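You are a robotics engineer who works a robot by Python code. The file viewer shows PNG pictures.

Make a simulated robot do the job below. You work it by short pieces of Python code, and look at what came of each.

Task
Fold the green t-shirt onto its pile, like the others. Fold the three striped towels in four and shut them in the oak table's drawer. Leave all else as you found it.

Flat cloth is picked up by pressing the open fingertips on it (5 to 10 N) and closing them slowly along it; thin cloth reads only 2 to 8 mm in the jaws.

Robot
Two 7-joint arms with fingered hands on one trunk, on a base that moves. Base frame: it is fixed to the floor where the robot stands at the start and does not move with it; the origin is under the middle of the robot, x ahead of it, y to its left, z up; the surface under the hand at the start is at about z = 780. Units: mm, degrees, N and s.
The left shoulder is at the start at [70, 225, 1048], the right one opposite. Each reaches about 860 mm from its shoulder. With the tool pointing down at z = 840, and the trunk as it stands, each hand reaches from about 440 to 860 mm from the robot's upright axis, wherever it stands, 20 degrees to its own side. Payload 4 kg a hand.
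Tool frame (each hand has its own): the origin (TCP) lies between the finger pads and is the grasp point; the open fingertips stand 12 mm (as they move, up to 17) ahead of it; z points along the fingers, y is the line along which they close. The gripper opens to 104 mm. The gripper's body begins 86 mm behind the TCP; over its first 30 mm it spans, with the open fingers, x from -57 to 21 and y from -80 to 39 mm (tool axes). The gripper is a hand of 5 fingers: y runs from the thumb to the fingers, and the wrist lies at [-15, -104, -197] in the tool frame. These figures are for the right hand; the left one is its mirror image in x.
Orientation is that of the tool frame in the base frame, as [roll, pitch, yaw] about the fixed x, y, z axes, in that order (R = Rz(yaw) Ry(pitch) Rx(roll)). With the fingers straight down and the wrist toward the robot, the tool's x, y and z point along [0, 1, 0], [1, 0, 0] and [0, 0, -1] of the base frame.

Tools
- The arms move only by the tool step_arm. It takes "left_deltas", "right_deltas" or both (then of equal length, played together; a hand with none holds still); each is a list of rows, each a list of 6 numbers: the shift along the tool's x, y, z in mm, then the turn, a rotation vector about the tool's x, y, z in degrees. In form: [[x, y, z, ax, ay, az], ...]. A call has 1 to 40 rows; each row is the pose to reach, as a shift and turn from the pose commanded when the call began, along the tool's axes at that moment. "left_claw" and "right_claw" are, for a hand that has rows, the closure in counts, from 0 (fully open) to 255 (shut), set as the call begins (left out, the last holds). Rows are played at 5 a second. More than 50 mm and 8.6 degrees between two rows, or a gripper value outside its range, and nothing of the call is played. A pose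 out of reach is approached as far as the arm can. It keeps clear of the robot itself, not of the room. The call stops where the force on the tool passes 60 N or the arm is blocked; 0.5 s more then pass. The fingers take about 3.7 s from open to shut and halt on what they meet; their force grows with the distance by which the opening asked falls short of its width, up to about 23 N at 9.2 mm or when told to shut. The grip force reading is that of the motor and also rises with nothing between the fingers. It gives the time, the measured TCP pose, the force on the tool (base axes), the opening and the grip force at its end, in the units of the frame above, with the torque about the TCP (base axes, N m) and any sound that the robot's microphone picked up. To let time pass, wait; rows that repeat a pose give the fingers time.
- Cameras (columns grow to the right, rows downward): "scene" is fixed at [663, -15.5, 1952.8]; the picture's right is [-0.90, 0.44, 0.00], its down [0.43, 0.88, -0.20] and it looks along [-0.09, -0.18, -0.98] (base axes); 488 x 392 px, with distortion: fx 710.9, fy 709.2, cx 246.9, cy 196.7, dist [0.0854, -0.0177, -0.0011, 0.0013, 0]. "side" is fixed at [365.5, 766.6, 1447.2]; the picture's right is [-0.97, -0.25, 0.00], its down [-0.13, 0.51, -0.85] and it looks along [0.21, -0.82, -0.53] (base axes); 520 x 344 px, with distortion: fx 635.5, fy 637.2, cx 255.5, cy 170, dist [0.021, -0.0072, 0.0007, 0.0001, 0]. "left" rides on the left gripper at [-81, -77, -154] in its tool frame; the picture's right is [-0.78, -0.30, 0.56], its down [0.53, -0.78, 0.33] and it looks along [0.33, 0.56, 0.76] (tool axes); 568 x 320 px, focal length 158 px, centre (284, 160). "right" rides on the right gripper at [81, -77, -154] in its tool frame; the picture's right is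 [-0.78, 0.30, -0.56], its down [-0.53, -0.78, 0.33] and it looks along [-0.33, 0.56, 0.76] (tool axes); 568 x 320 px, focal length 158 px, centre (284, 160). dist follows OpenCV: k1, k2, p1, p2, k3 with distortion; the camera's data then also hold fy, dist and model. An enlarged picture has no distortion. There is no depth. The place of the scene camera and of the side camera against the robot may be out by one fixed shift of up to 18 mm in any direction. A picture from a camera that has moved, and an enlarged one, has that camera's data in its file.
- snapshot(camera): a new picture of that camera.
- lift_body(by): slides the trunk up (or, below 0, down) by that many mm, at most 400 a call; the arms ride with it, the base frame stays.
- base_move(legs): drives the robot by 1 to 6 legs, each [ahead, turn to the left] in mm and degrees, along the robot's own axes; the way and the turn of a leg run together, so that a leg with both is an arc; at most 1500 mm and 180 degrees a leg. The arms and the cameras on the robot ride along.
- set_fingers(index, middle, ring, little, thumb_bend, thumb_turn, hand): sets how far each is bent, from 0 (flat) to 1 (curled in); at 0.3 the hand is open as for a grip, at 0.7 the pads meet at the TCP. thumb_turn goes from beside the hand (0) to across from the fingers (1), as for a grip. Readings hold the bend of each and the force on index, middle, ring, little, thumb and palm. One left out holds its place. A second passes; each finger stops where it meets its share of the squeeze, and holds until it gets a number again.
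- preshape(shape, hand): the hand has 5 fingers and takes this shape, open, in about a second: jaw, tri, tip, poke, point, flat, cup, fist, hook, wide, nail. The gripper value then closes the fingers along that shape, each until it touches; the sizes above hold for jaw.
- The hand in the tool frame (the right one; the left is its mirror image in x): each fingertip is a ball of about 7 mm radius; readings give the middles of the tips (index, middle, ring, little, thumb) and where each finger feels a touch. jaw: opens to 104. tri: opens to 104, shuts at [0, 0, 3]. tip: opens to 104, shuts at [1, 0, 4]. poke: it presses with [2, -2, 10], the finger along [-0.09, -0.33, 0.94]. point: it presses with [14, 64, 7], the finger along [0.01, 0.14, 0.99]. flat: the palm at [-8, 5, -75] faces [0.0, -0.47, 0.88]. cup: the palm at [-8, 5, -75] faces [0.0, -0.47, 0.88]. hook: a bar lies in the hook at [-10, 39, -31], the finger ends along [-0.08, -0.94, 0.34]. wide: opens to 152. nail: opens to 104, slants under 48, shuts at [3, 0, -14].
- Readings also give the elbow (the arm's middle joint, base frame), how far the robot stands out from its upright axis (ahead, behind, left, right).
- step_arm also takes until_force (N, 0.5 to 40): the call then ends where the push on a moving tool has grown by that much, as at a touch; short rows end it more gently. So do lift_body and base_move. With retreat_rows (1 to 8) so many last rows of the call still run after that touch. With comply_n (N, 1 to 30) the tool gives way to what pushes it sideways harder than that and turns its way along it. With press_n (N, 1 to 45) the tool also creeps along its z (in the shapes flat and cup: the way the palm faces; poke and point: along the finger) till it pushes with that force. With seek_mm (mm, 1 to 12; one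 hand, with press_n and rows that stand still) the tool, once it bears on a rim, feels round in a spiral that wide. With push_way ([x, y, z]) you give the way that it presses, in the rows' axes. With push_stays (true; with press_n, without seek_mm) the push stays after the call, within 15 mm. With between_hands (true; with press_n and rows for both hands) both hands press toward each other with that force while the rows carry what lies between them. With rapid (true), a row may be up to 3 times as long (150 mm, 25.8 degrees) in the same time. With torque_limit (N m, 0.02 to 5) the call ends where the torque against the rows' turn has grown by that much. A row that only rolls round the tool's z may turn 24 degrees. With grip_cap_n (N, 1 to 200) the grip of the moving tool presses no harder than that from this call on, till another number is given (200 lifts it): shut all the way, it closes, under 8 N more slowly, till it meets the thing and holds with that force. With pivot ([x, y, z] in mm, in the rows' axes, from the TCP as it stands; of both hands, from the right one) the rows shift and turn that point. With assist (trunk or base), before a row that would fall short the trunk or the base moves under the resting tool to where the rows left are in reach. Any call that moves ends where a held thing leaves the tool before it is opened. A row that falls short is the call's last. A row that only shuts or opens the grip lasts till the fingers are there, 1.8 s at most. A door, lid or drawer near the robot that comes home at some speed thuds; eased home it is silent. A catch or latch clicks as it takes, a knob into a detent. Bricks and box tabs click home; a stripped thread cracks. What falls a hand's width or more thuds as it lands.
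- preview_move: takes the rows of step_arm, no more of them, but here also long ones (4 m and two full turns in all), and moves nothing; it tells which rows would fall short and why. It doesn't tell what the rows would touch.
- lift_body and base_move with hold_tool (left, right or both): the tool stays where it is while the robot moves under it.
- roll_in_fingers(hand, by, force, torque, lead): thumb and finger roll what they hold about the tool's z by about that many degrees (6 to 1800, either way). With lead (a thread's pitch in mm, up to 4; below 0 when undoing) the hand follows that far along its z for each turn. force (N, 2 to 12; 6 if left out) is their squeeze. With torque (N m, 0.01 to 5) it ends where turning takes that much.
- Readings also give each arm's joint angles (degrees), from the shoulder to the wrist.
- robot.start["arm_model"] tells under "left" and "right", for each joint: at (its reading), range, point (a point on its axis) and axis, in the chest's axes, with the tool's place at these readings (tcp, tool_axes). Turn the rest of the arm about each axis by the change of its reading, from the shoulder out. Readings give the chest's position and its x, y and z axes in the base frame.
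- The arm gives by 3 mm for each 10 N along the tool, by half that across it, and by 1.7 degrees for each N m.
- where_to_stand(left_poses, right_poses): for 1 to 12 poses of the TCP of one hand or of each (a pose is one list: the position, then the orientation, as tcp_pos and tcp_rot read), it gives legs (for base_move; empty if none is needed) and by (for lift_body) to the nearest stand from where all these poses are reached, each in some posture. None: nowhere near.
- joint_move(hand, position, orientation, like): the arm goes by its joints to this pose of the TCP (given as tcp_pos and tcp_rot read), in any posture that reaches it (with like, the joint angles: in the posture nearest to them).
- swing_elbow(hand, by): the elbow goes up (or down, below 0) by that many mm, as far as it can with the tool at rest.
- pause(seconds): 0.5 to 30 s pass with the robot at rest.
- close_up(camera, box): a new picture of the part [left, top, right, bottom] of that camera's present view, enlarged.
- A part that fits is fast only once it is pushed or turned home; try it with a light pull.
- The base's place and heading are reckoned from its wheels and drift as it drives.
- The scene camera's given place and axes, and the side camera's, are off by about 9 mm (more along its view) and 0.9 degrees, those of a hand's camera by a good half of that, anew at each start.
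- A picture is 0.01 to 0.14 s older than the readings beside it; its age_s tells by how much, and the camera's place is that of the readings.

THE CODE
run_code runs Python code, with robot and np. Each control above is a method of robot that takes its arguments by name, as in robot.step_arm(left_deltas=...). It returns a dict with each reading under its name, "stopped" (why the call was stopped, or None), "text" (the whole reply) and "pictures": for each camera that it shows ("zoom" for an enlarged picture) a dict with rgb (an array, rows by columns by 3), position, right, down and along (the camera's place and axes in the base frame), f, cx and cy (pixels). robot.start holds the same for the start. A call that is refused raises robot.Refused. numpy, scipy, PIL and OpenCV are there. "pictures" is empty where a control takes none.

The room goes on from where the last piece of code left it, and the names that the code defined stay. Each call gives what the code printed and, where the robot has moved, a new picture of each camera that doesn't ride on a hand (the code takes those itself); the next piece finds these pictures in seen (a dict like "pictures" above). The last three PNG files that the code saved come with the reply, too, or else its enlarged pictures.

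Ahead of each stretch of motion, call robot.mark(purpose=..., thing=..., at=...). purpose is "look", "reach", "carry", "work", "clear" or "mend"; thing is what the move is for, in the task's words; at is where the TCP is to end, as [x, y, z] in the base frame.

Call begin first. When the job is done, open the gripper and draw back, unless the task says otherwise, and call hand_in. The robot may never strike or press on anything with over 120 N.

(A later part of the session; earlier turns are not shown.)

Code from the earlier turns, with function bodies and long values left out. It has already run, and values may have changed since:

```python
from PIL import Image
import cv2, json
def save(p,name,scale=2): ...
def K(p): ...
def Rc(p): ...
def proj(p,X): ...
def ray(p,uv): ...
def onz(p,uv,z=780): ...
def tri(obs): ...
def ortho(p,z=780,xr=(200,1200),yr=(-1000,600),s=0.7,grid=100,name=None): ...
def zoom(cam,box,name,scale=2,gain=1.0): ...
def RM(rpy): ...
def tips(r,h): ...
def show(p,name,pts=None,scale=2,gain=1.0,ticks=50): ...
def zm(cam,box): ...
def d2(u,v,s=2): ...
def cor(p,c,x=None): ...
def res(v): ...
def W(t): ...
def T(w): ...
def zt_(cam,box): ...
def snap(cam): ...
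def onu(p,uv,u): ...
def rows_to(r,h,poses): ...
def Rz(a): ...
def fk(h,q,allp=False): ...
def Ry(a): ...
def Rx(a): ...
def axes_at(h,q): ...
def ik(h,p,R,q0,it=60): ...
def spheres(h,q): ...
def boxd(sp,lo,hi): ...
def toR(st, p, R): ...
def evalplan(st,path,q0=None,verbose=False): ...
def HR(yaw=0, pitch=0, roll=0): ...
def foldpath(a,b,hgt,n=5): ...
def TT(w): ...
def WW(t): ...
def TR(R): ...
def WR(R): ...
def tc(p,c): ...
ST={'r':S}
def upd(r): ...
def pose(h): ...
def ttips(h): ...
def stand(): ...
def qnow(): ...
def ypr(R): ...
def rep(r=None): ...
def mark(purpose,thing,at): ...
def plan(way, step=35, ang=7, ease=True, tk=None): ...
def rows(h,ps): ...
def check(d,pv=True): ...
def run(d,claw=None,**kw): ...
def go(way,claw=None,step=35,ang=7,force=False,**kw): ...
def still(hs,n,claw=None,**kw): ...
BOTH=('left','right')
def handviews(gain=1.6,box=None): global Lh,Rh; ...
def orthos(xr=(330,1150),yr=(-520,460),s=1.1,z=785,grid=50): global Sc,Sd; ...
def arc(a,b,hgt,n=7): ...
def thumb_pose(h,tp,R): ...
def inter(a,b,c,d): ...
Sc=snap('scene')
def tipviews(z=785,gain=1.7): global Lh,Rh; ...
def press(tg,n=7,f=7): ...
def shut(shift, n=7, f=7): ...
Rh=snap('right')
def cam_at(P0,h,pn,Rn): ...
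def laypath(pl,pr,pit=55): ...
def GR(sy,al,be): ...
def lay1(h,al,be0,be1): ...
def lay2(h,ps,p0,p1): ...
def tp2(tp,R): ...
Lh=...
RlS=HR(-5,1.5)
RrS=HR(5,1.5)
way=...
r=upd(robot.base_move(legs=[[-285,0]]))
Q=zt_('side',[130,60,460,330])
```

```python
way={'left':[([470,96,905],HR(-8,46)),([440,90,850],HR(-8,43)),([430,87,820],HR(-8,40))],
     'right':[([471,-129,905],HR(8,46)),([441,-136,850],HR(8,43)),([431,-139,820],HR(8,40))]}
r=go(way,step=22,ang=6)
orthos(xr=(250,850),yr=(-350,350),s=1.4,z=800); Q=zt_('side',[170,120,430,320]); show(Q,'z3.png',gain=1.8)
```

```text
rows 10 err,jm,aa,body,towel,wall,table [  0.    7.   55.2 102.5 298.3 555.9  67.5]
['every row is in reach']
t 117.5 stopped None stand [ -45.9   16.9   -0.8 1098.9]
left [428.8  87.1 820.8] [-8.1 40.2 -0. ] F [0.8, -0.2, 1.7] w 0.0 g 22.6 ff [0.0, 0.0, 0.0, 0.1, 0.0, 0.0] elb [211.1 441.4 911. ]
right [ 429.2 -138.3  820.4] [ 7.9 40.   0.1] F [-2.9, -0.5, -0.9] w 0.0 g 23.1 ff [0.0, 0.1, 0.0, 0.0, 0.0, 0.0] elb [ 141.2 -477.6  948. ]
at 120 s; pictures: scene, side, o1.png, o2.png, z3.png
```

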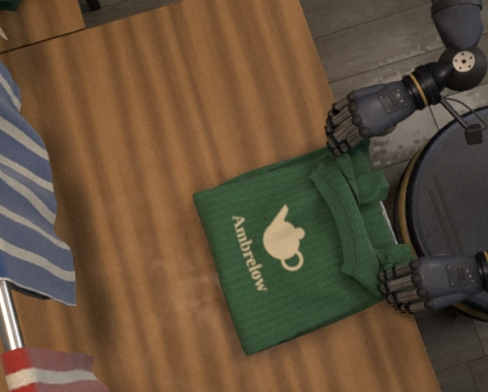

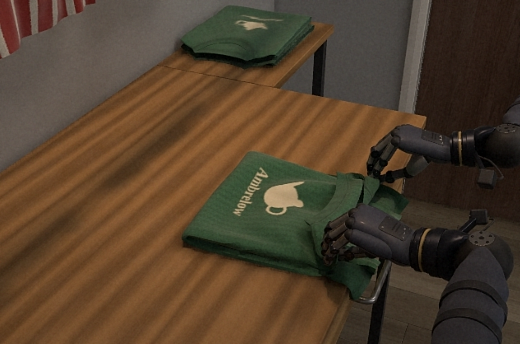

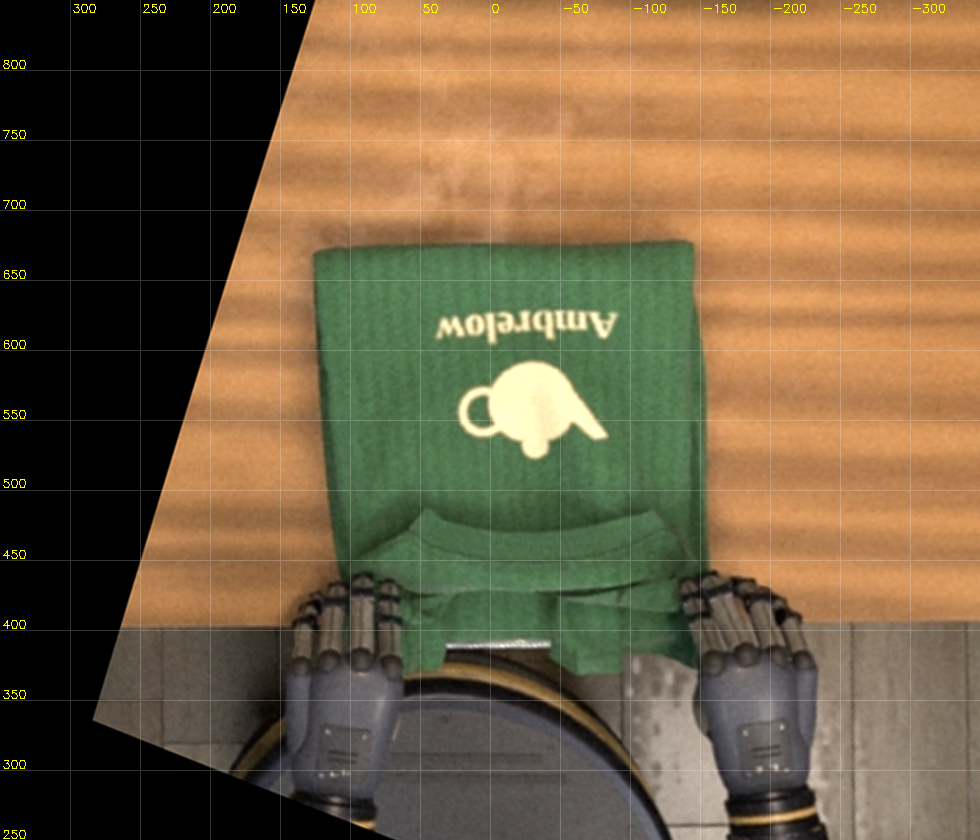

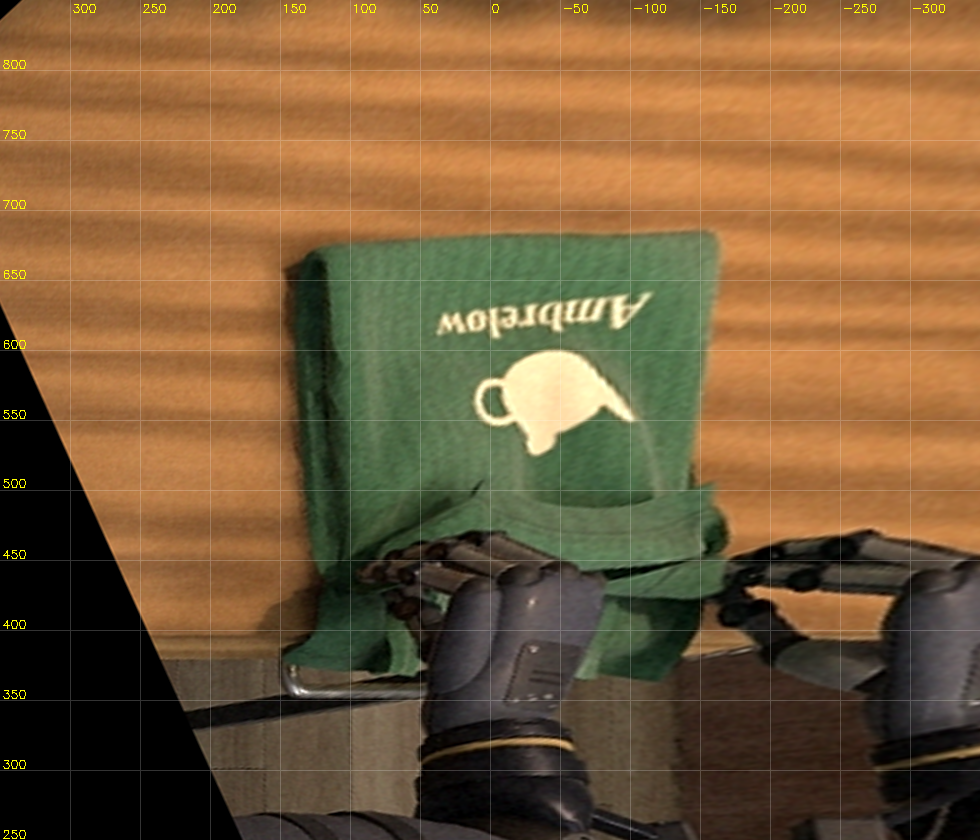

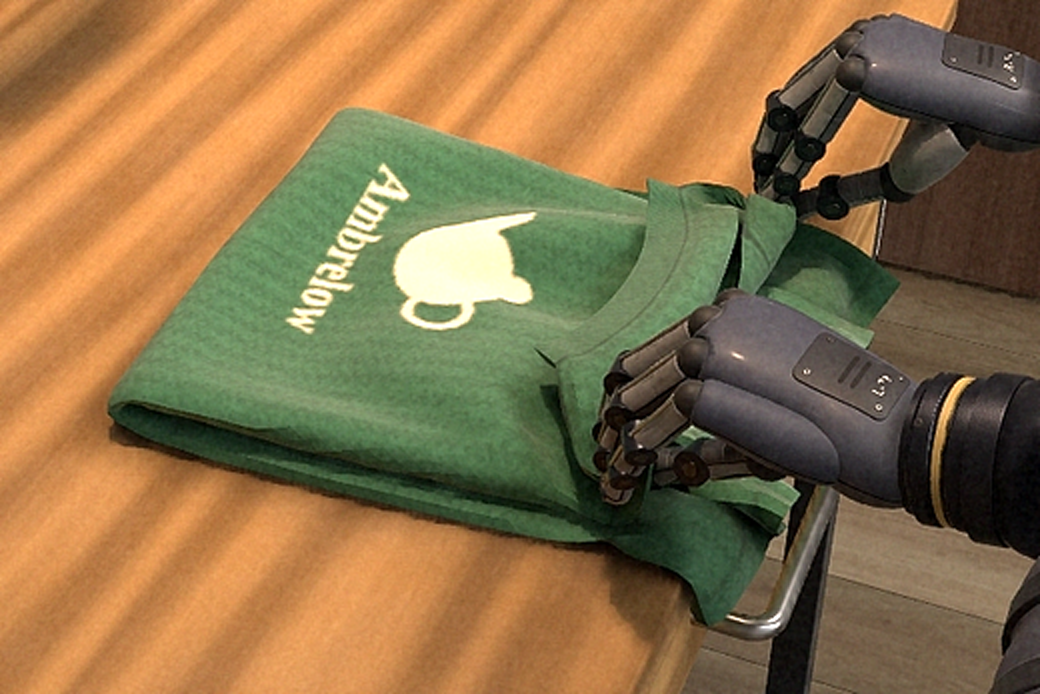

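```python
def via(p,uv_tab,z): return proj(p,[[*uv_tab,z]])[0]
for n,a,b in [('tipR',(487,-115),(648,180)),('tipL',(487,45),(537,350)),('spout',(538,-82),(535,214)),('foldR',(678,-144),(350,108)),('hemR',(372,-148),(897,287))]:
    print(n,tri([(Sc,via(Sc,a,800)),(Q,d2(*b))]))
print('hemL',[onu(Q,d2(708,625),u) for u in (385,375,365)])
handviews(box=[200,90,440,300])
```

```text
tipR (array([ 491.9, -108.9,  832.3]), [0.02670461456868017, 0.02670461456856045])
tipL (array([492.7,  46.9, 832.8]), [0.7171802883027738, 0.7171802883029209])
spout (array([540.2, -79.1, 816.5]), [0.42941039019330635, 0.42941039019311755])
foldR (array([ 675.5, -143.1,  809.9]), [2.7582187202160946, 2.7582187202163526])
hemR (array([ 366.8, -153. ,  774.6]), [1.2298849217498273, 1.2298849217496934])
hemL [array([385. , 125.9, 776.9]), array([375. , 172.7, 822.4]), array([365. , 219.5, 867.9])]
at 125 s; pictures: z1.png, z2.png
```

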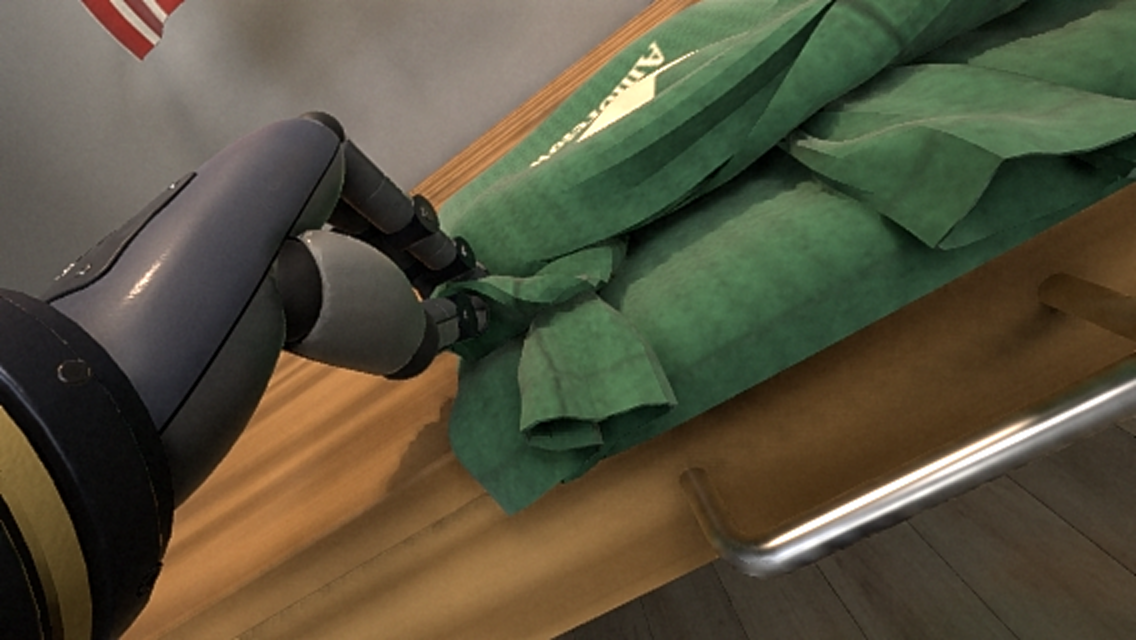

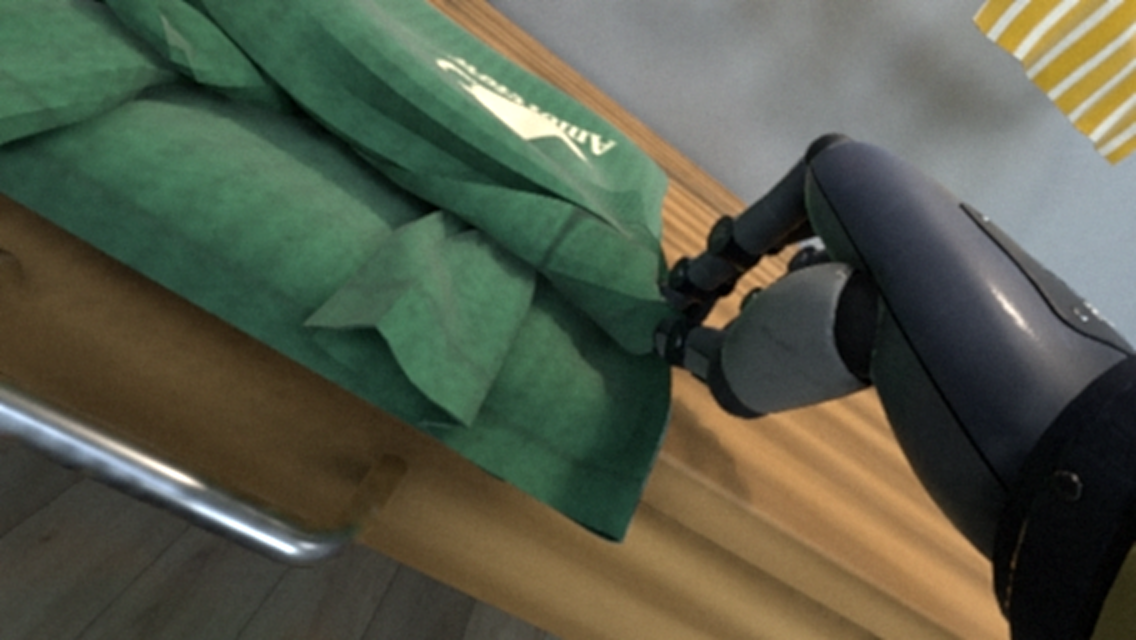

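```python
mark('work','green t-shirt',[345,55,812])
r=still(BOTH,4,claw=175)
way={'left':[([425,92,850],HR(-14,32)),([465,70,868],HR(-28,20)),([512,50,858],HR(-33,14)),([522,48,832],HR(-35,14))],
     'right':[([425,-143,850],HR(14,32)),([465,-128,868],HR(28,20)),([512,-110,858],HR(33,14)),([522,-108,832],HR(35,14))]}
d=plan(way,25); assert check(d)
run({h:d[h][:2] for h in d}); r=run({h:d[h][2:] for h in d},claw=238); rep(r)
Q=zt_('side',[220,130,420,300]); show(Q,'z3.png',gain=1.8); handviews()
```

```text
rows 9 err,jm,aa,body,towel,wall,table [  0.    4.5  77.1  98.9 311.8 528.2  85.1]
['every row is in reach']
t 130.0 stopped None stand [ -45.6   16.9   -0.8 1099.4]
left [521.6  46.8 831.9] [-35.3  14.    0.1] F [-0.2, 0.6, 1.6] w 7.6 g 0.1 ff [0.0, 0.1, 0.0, 0.0, 0.0, 0.0] elb [ 283.1  428.8 1009. ]
right [ 522.2 -107.5  831.6] [34.9 14.2  0.3] F [-4.5, -2.3, -1.5] w 8.2 g 0.0 ff [0.0, 0.0, 0.0, 0.0, 0.0, 0.0] elb [ 229.1 -457.3 1033. ]
at 131 s; pictures: scene, side, z3.png, z1.png, z2.png
```

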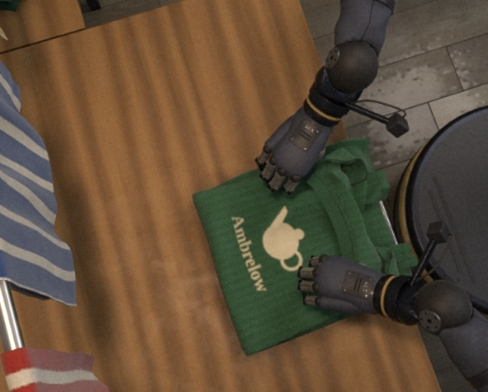

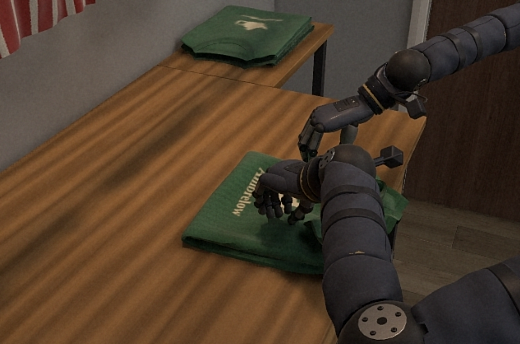

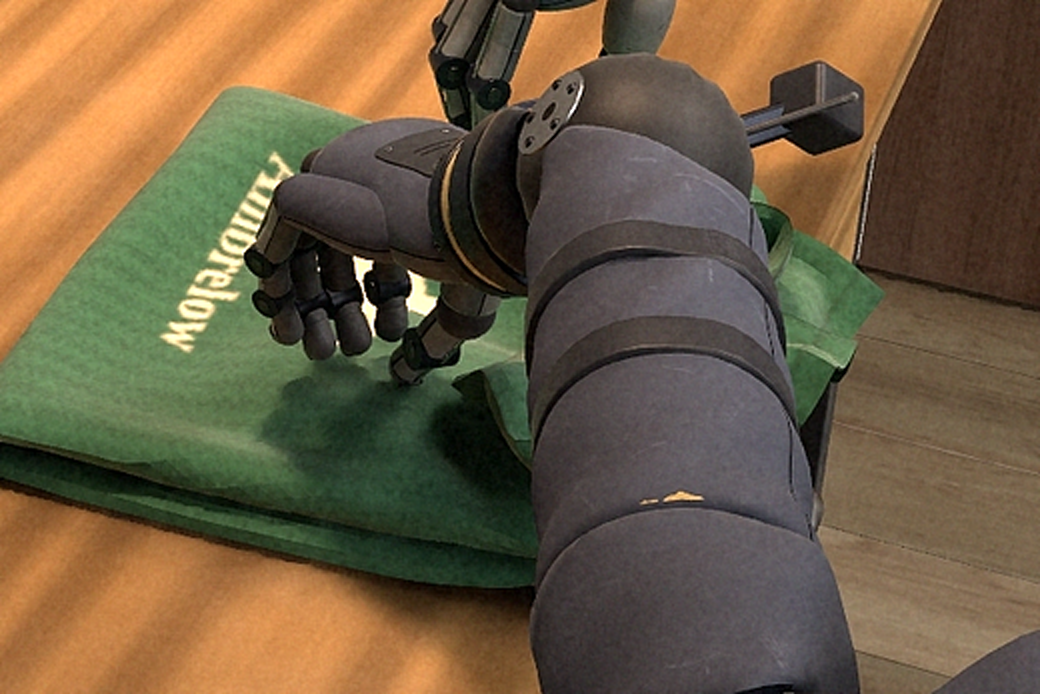

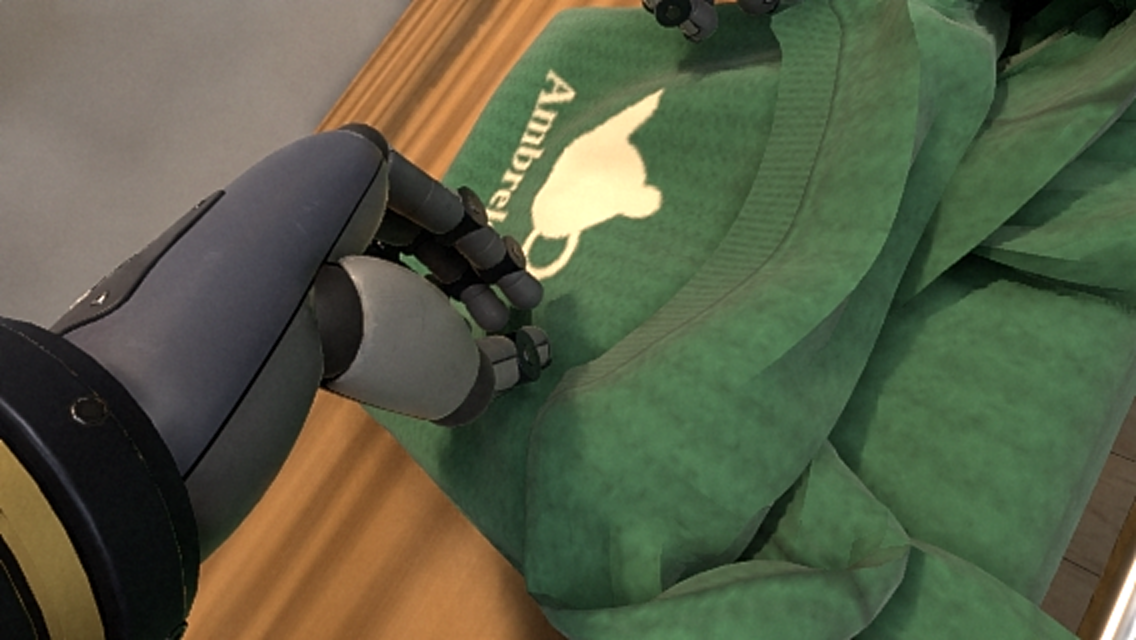

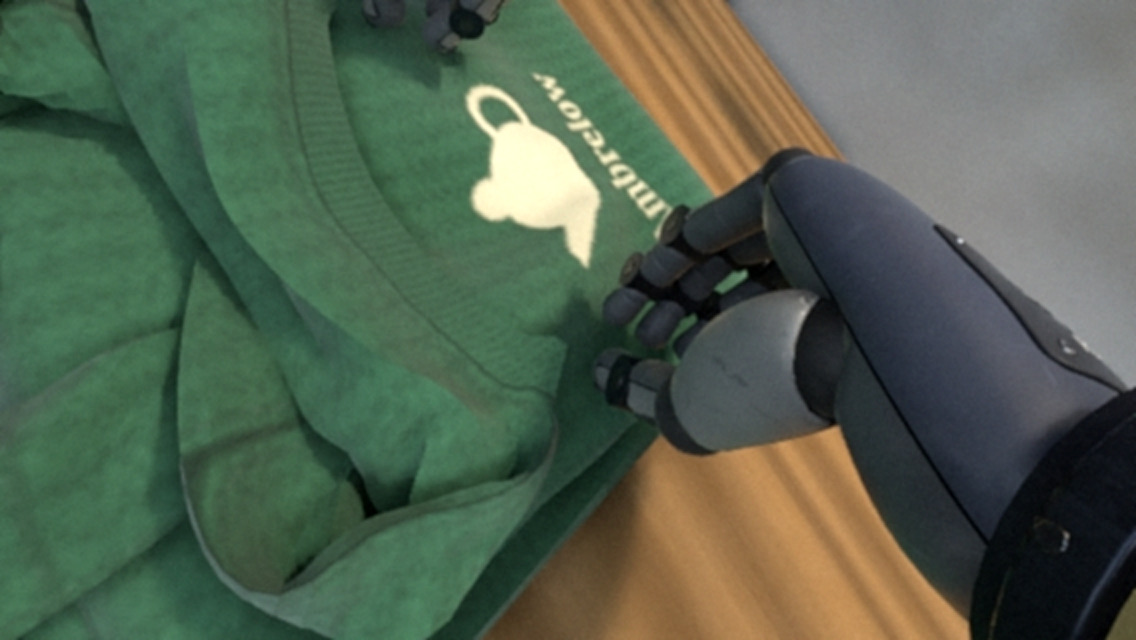

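```python
pts_=[(505,828),(460,827),(420,821),(385,814),(350,808),(320,808)]
way={'left':[([u,46+16*(505-u)/185,z],HR(-35,14+10*(505-u)/185)) for u,z in pts_],'right':[([u,-108-12*(505-u)/185,z],HR(35,14+10*(505-u)/185)) for u,z in pts_]}
r=go(way,step=18)
orthos(xr=(250,850),yr=(-350,350),s=1.4,z=800); Lh=snap('left');Rh=snap('right')
Image.fromarray(np.vstack([cv2.resize(np.clip(p['rgb']*1.7,0,255).astype(np.uint8),None,fx=1.8,fy=1.8,interpolation=cv2.INTER_CUBIC) for p in(Lh,Rh)])).save('z1.png')
```

```text
rows 13 err,jm,aa,body,towel,wall,table [ 21.3   3.   98.   72.4 329.8 539.7  68.2]
['left hand would fall short: row 13 (row 13: joint 4 at its end (1 is at the shoulder); short by 10.0 mm and 0.0 degrees; the last pose is in reach with the trunk moved by 50.0 mm; with assist the robot looks for a place from which the rows are in reach)', 'right hand would fall short: row 12, 13 (row 12: joint 4 at its end (1 is at the shoulder); short by 4.0 mm and 0.0 degrees; the last pose is in reach with the trunk moved by 50.0 mm; with assist the robot looks for a place from which the rows are in reach)']
Traceback (most recent call last):
  File "code61", line 4, in <module>
    r=go(way,step=18)
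  File "code14", line 69, in go
    if not ok and not force: raise RuntimeError('not in reach')
                             ^^^^^^^^^^^^^^^^^^^^^^^^^^^^^^^^^^
RuntimeError: not in reach
at 131 s; pictures: scene, side
```

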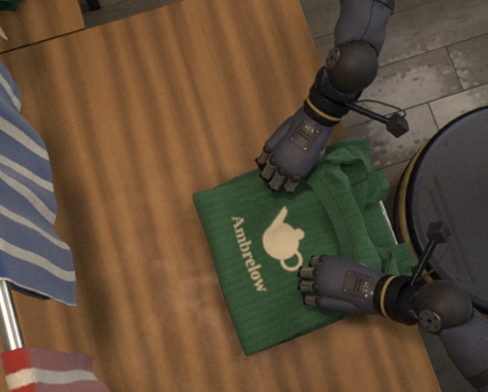

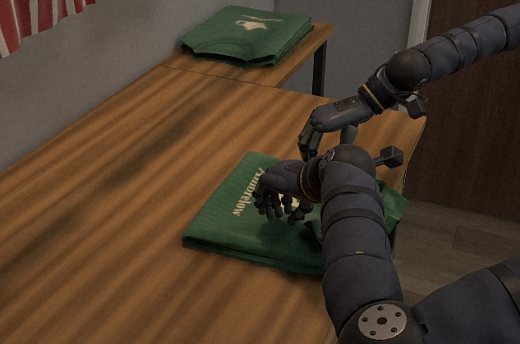

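```python
pts_=[(505,828,14),(460,827,18),(420,822,26),(385,816,36),(350,809,46),(318,805,55)]
way={'left':[([u,46+16*(505-u)/185,z],HR(-35+12*(505-u)/185,p)) for u,z,p in pts_],'right':[([u,-108-12*(505-u)/185,z],HR(35,p)) for u,z,p in pts_]}
r=go(way,step=18,ang=5)
orthos(xr=(250,850),yr=(-350,350),s=1.4,z=800)
def both_full(name='z1.png',gain=1.7,pts=None):
    global Lh,Rh
    Lh=snap('left');Rh=snap('right'); ims=[]
    for p in(Lh,Rh):
        show(p,name,pts,scale=2,gain=gain); ims.append(np.array(Image.open(name)))
    Image.fromarray(np.vstack(ims)).save(name)
both_full()
```

```text
rows 13 err,jm,aa,body,towel,wall,table [  0.    7.1  98.   72.7 330.  540.   69.5]
['every row is in reach']
t 133.5 stopped stopped in row 12 (left hand): the arm was blocked (forearm on something outside); the commanded pose is now the measured one stand [ -44.4   16.6   -0.8 1098.8]
left [364.7  57.4 811.6] [-25.9  41.9   0.1] F [1.0, 0.6, -2.5] w 7.6 g 0.1 ff [0.0, 0.0, 0.0, 0.1, 0.0, 0.1] elb [158.5 472.4 902. ]
right [ 364.4 -118.6  811.2] [34.8 41.7  0.1] F [-4.1, -1.2, -0.6] w 8.2 g 0.1 ff [0.0, 0.0, 0.0, 0.0, 0.0, 0.1] elb [  57.8 -513.4  974. ]
at 134 s; pictures: scene, side, o1.png, o2.png, z1.png
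```

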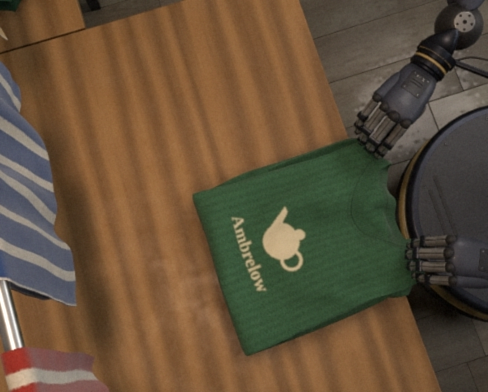

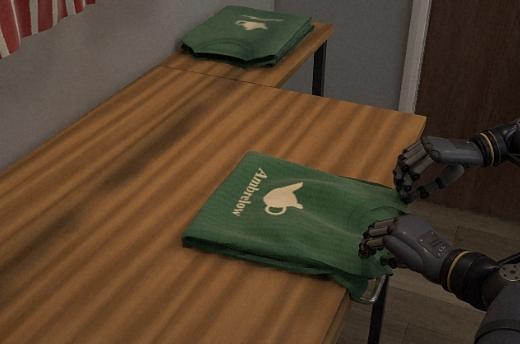

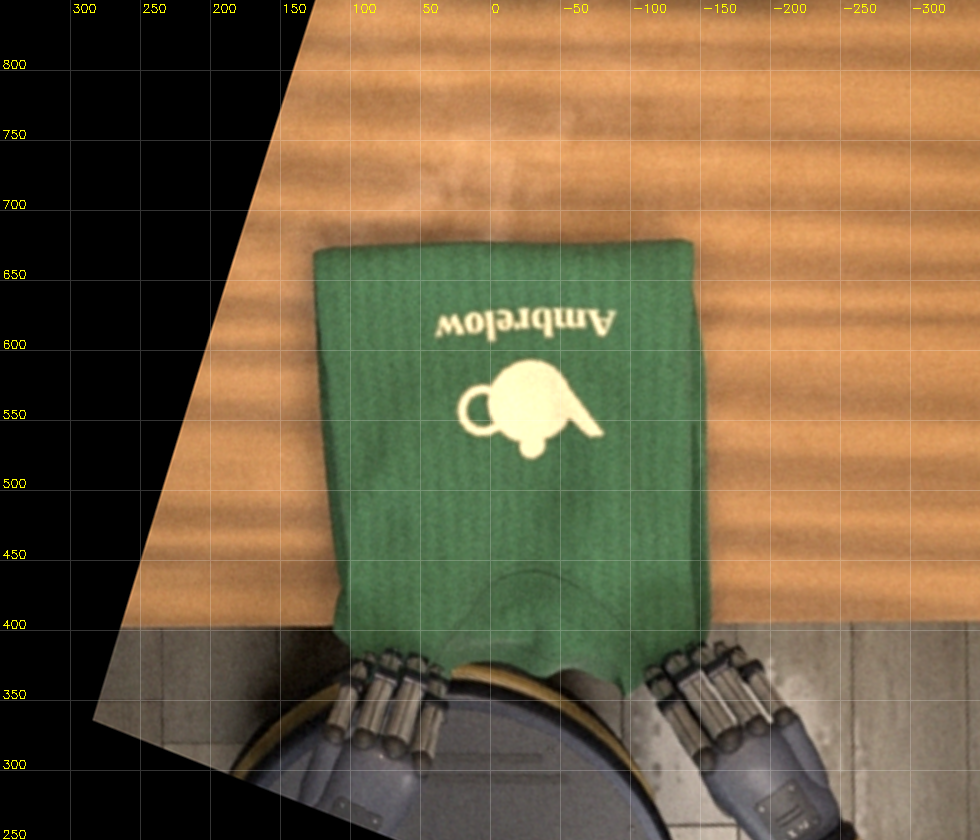

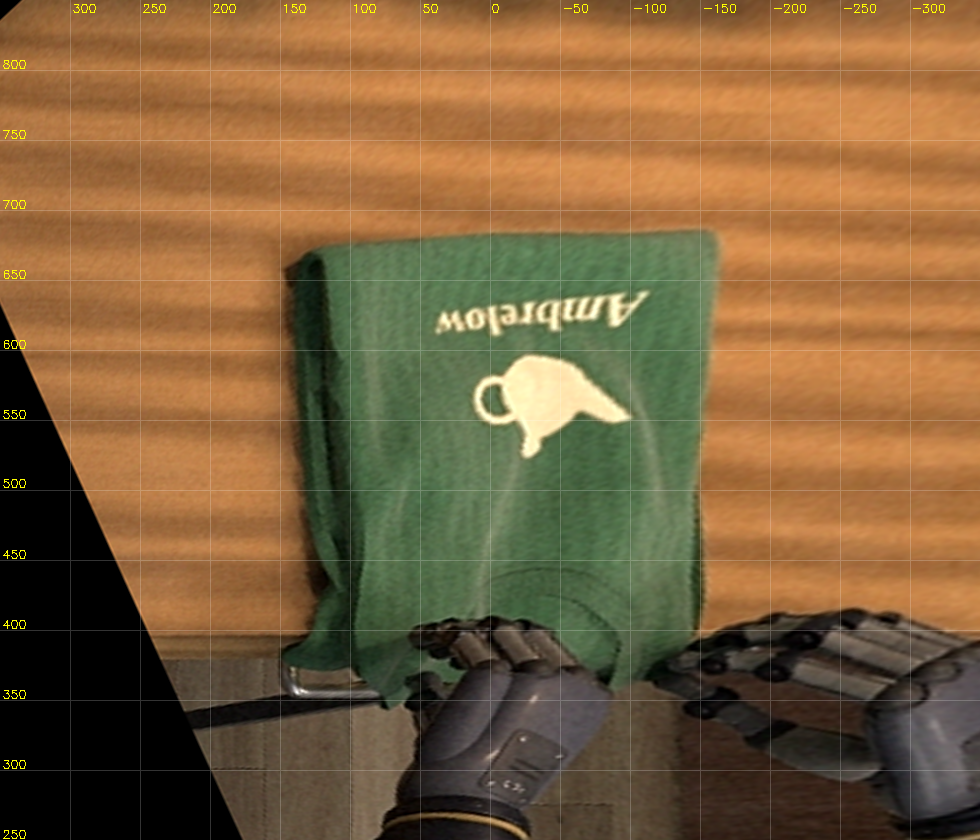

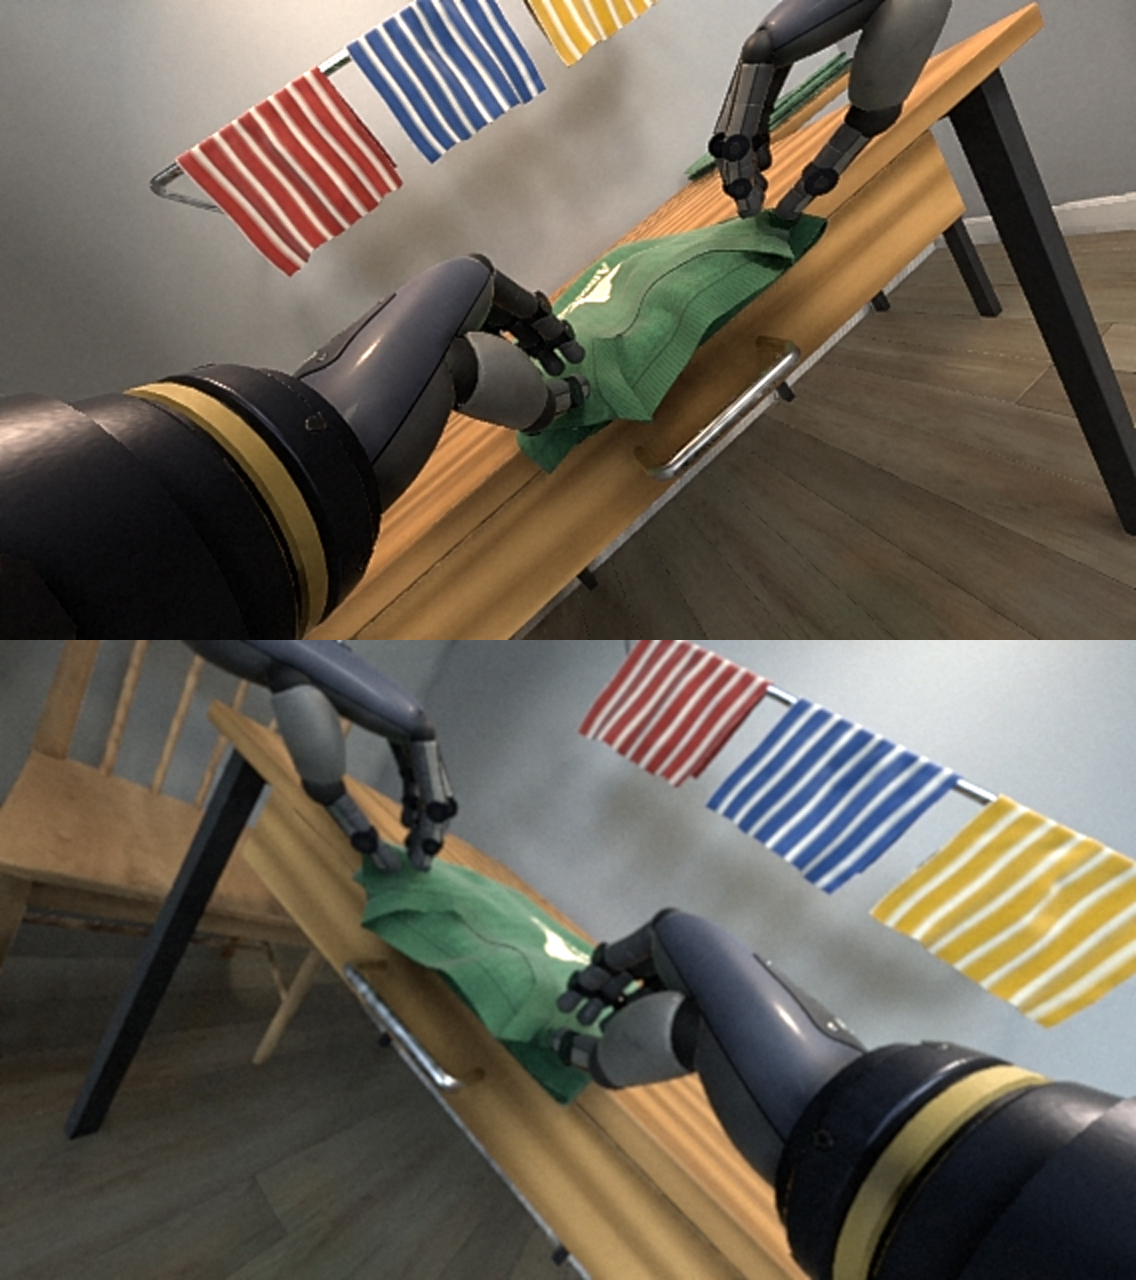

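```python
print(ST['r']['text'])
old=cam_at(Rh,'right',[499.9,-90.4,849.5],HR(69.9,0.2,0.1))
for n,uv in [('corner',(275,208)),('front',(210,190)),('back',(347,68)),('chairleg',(382,222))]: print(n,onz(old,d2(*uv),0))
print('vertical edge',[ray(old,d2(*uv)) for uv in [(275,208),(228,0)]])
Rz_=zt_('right',[0,0,200,200]); show(Rz_,'z2.png',gain=2.2)
for q in [(1140,-1)]:
    for n,a,b in [('blue TL',(348,50),(797,698-640)),('blue BL',(434,163),(706,804-640)),('blue BR',(546,90),(829,893-640)),('red BL',(293,275),(580,733-640)),('red BR',(402,186),(680,787-640)),('red TR',(318,68),(768,682-640)),('yel BL',(570,66),(870,913-640))]:
        print(n,tri([(Lh,d2(*a)),(Rh,d2(*b))]))
print('rail end',onu(Lh,d2(152,186),838),'red TL',onu(Lh,d2(177,158),835),'yel TL',onu(Rh,d2(1001,795-640),835),'blue TR',onu(Rh,d2(955,773-640),835),'yel BR',onu(Rh,d2(1047,1028-640),828))
print('legs',[onz(Lh,d2(*uv),0) for uv in [(990,315),(882,310),(787,400),(590,587)]])
```

```text
time_s: 133.5
left_tcp_pos: [369.2, -1.7, 811.6]
left_tcp_rot: [138.1, -0.1, 54.9]
left_contact_force: [1.0, 0.6, -2.5]
left_ft_torque: [-0.28, 0.12, -0.22]
left_width: 7.6
left_gripper_force: 0.1
left_shape: jaw
left_bend: [0.68, 0.68, 0.67, 0.67, 0.67, 1.0]
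left_finger forces: [0.0, 0.0, 0.0, 0.1, 0.0, 0.1]
left_fingertips: [[-6.2, 9.9, 4.2], [11.1, 9.4, 3.9], [28.5, 10.4, 0.2], [43.1, 12.5, -12.2], [-0.2, -10.3, 2.9]]
left_joint angles: [32.7, 48.3, -85.9, 137.1, -41.5, -62.6, 83.5]
left_elbow: [232.0, 441.0, 902.0]
right_tcp_pos: [340.8, -175.3, 811.2]
right_tcp_rot: [138.3, -0.1, 115.6]
right_contact_force: [-4.1, -1.2, -0.6]
right_ft_torque: [0.4, -0.26, -0.33]
right_width: 8.2
right_gripper_force: 0.1
right_shape: jaw
right_bend: [0.67, 0.68, 0.67, 0.67, 0.67, 1.0]
right_finger forces: [0.0, 0.0, 0.0, 0.0, 0.0, 0.1]
right_fingertips: [[6.0, 11.2, 4.0], [-11.3, 11.7, 3.8], [-26.5, 10.9, -0.2], [-42.8, 12.2, -11.9], [-0.4, -11.7, 3.5]]
right_joint angles: [14.0, 69.7, -60.4, 135.7, -48.0, -28.7, 97.0]
right_elbow: [-25.0, -516.0, 974.0]
left joints allow a turn about the tool's z of: [110.0, -110.0]
right joints allow a turn about the tool's z of: [130.0, -280.0]
the left forearm leant on something, up to 25 N
trunk travel left (down, up): [-594.0, 346.0]
robot x, y, heading: [-43.5, 27.2, -9.8]
stands out: [450.0, 270.0, 520.0, 600.0]
chest position: [-41.2, 23.5, 1098.8]
chest axes: [[0.9848, -0.1737, -0.0016], [0.1737, 0.9848, 0.0001], [0.0015, -0.0004, 1.0]]
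stops so far: 1
stopped in row 12 (left hand): the arm was blocked (forearm on something outside); the commanded pose is now the measured one
corner [ 88.9 495.4   0. ]
front [-35.8 487.2   0. ]
back [  88.9 1155.5    0. ]
chairleg [332.9 569.3   0. ]
vertical edge [array([-0.2,  0.5, -0.8]), array([-0.4,  0.7, -0.6])]
blue TL (array([ 795. ,   -2.8, 1331.9]), [2.9809369258696843, 2.9809369258696585])
blue BL (array([ 793.6,    3.7, 1123.9]), [3.8358223724765095, 3.835822372476506])
blue BR (array([ 803.7, -246. , 1114.7]), [2.011997154936219, 2.011997154936433])
red BL (array([ 803.2,  307.5, 1115.9]), [3.8530703599495544, 3.85307035994942])
red BR (array([ 826.7,   72.7, 1138.1]), [4.411080554933044, 4.411080554932987])
red TR (array([ 793.5,   53.2, 1333.2]), [3.2963377300784935, 3.2963377300785903])
yel BL (array([ 795.5, -306.8, 1119.5]), [1.2021257389507607, 1.2021257389509812])
rail end [ 838.   379.5 1352. ] red TL [ 835.   320.4 1362.9] yel TL [ 835.  -328.9 1366.7] blue TR [ 835.  -262.4 1366.7] yel BR [ 828.  -579.6 1129.8]
legs [array([ 798.6, -932.7,   -0. ]), array([1053.5, -932.5,    0. ]), array([1056.6, -449.4,    0. ]), array([1061.5,  434.7,    0. ])]
at 134 s; pictures: z2.png
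```

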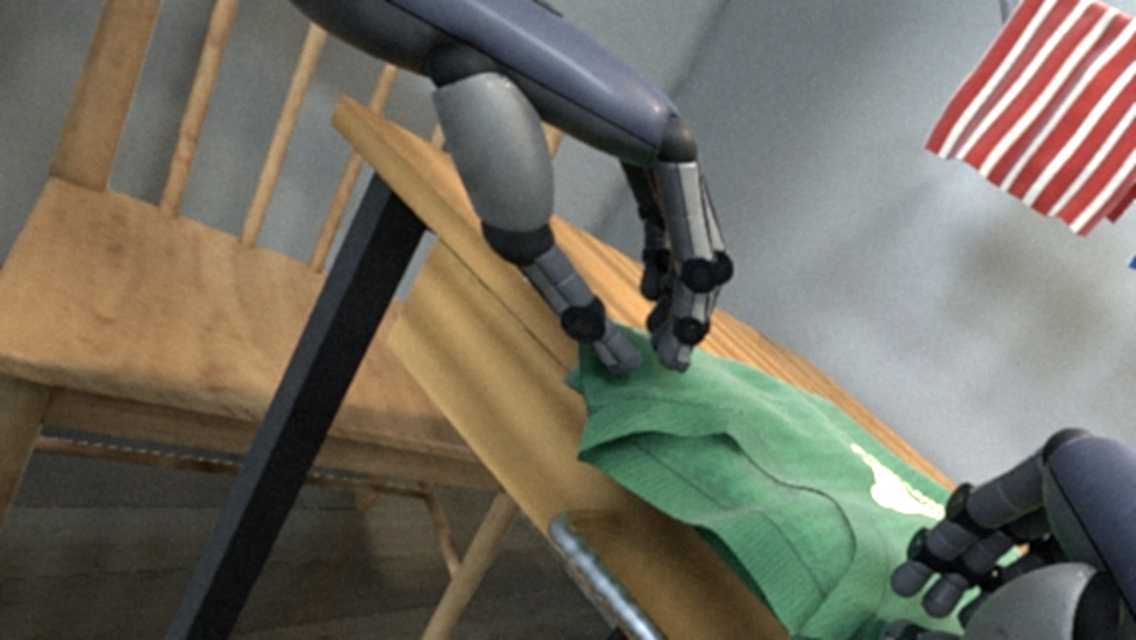

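```python
La=zt_('left',[230,80,440,260]); Ra=zt_('right',[150,80,340,260]); Q=zt_('side',[320,190,420,320])
edge=np.array([[401,v,z] for v in (110,80,-130,-160) for z in (781,756)])
show(La,'z1.png',edge,gain=1.9);show(Ra,'z2.png',edge,gain=1.9);show(Q,'z3.png',edge,gain=2.2)
```

```text
at 134 s; pictures: z1.png, z2.png, z3.png
```

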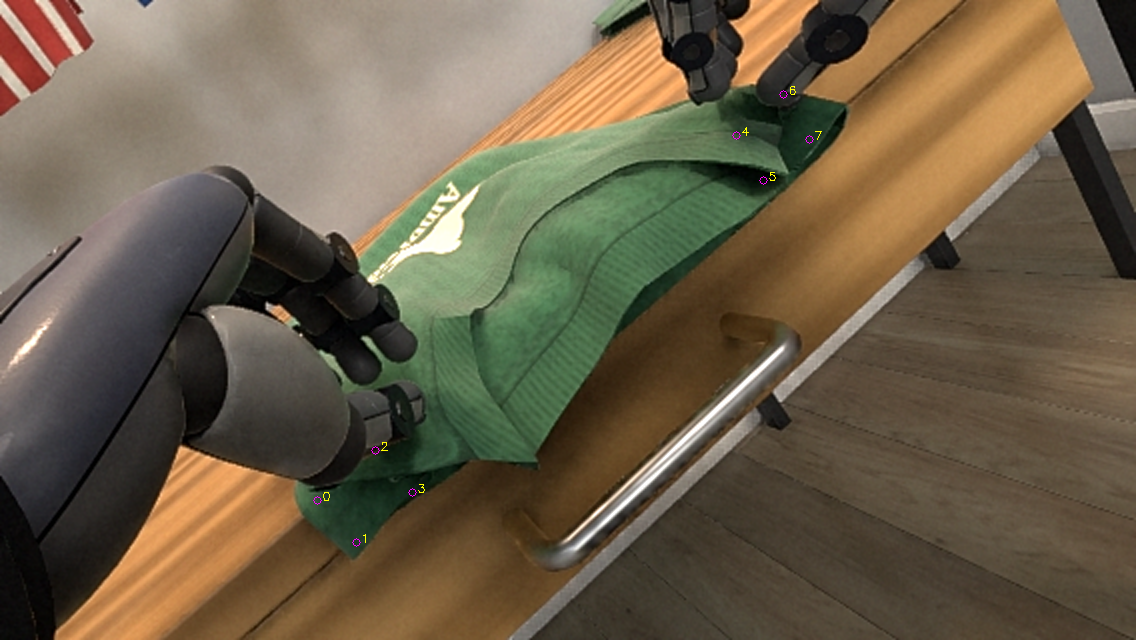

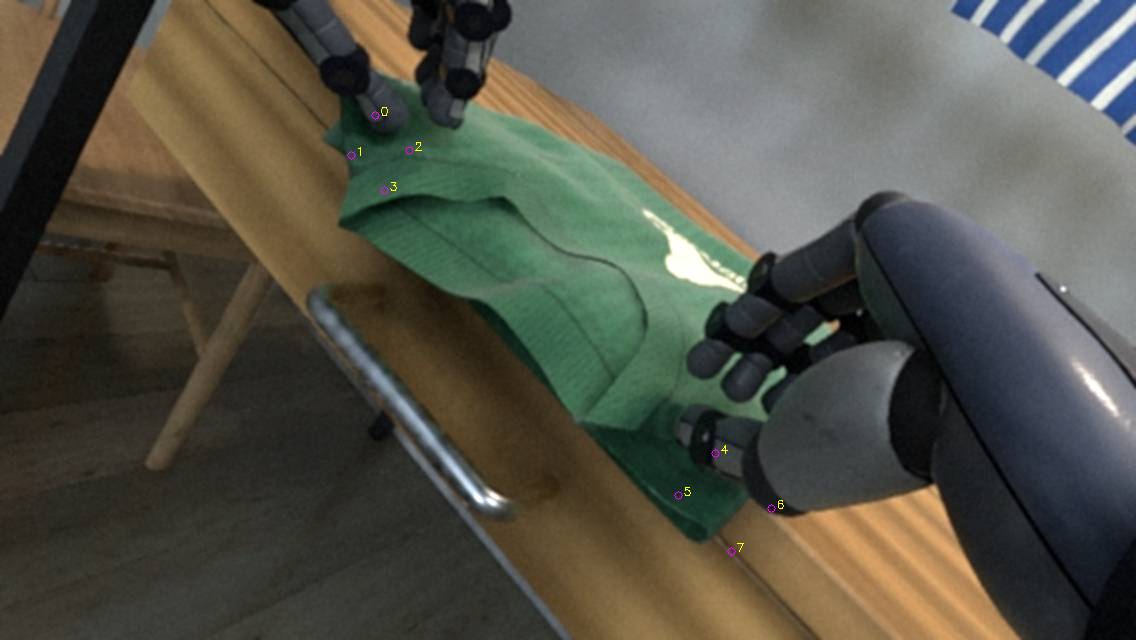

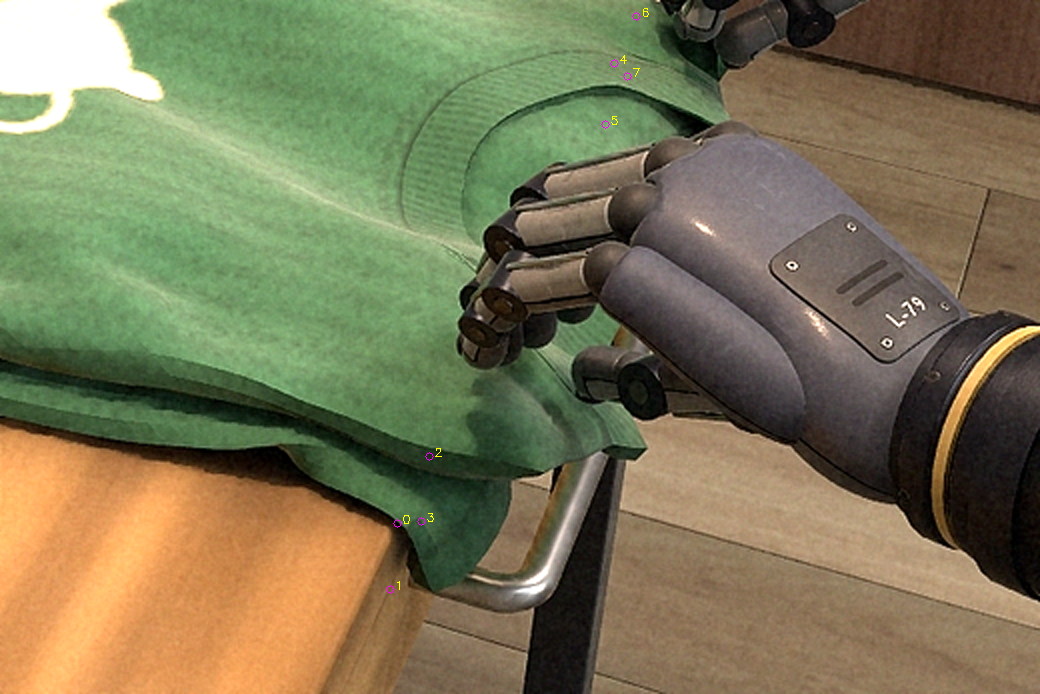

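```python
print('hemL',tri([(La,d2(356,558)),(Ra,d2(324,140)),(Q,d2(432,590))]))
print('hemR',tri([(La,d2(849,104)),(Ra,d2(703,540))]))
print('colL',tri([(La,d2(539,466)),(Ra,d2(340,223)),(Q,d2(644,452))]))
print('colR',tri([(La,d2(788,176)),(Ra,d2(582,424))]))
print('shL',tri([(La,d2(385,478)),(Q,d2(542,472))]))
print('handle posts',tri([(La,d2(518,520)),(Ra,d2(378,296))]),tri([(La,d2(728,322)),(Ra,d2(552,486))]))
print('gap line',onu(La,d2(250,628),402),onu(La,d2(950,15),402),onu(Ra,d2(800,620),402),onu(Ra,d2(240,40),402))
def extra(st,path,q0):
    q=dict(q0); o=[]
    for i in range(len(path['left'])):
        p,R=toR(st,*path['left'][i]); q['left'],e=ik('left',p,R,q['left']); s=spheres('left',q['left']); w=s.copy(); w[:,:3]=s[:,:3]@Rz(st[2]).T+[st[0],st[1],st[3]]
        o.append((boxd(w,[-1500,490,0],[115,1200,2500]),w[4,:3]))
    return o
def check(d,pv=True):
    full={h:d.get(h) or [pose(h)]*len(next(iter(d.values()))) for h in('left','right')}
    e=evalplan(stand(),full,qnow()); x=extra(stand(),full,qnow())
    print('rows',len(full['left']),'err,jm,aa,body,towel,wall,table',e,'chimney',np.round([a for a,b in x][::max(1,len(x)//6)]),'Lelbow end',x[-1][1])
    if pv:
        n=len(full['left']); k=int(np.ceil(n/40))
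        tx=robot.preview_move(**{h+'_deltas':rows(h,d[h][::-1][::k][::-1]) for h in d})['text']; L=[l[:260] for l in tx.split('\n') if 'fingertips' not in l]; print(L); return L==['every row is in reach']
def tpo(tp,R,w): return (np.array(tp,float)-R@np.array([0,-(w/2+7.5),3.]),R)
RlG=HR(12,70); RrG=HR(40,70)
way={'left':[([350,58,810],HR(-8,48)),tpo([325,75,770],HR(6,62),40),tpo([345,84,740],RlG,60)],'right':[([350,-122,810],HR(36,48)),tpo([325,-142,770],HR(38,62),40),tpo([348,-150,742],RrG,60)]}
d=plan(way,22); check(d)
```

```text
hemL (array([387.2, 111. , 759.6]), [1.0308102567304378, 1.7616294143703848, 2.2268302594013627])
hemR (array([ 365.1, -148. ,  773.2]), [1.7904745391910064, 1.7904745391910097])
colL (array([347.8,  35.8, 762.7]), [2.181626875268563, 1.17051577668902, 2.439458728302219])
colR (array([348.5, -94.1, 778.6]), [0.6164815615672943, 0.6164815615671158])
shL (array([368.4,  79.6, 785.4]), [1.021805346732074, 1.0218053467320574])
handle posts (array([407.3,  53.3, 707.9]), [0.19858118206820702, 0.19858118206830644]) (array([409.7, -83.5, 708.3]), [0.0011362095233116672, 0.0011362095232639517])
gap line [402.  163.3 758.2] [ 402.  -259.3  754.8] [ 402.  -195.7  756.3] [402.  224.6 755.1]
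rows 8 err,jm,aa,body,towel,wall,table [  0.1   7.3 100.   60.3 494.2 707.6  53.8] chimney [-5.  4. 20. 34. 45. 56. 67. 78.] Lelbow end [ 78.6 356.6 793.3]
['every row is in reach']
at 134 s; pictures: scene, side
```

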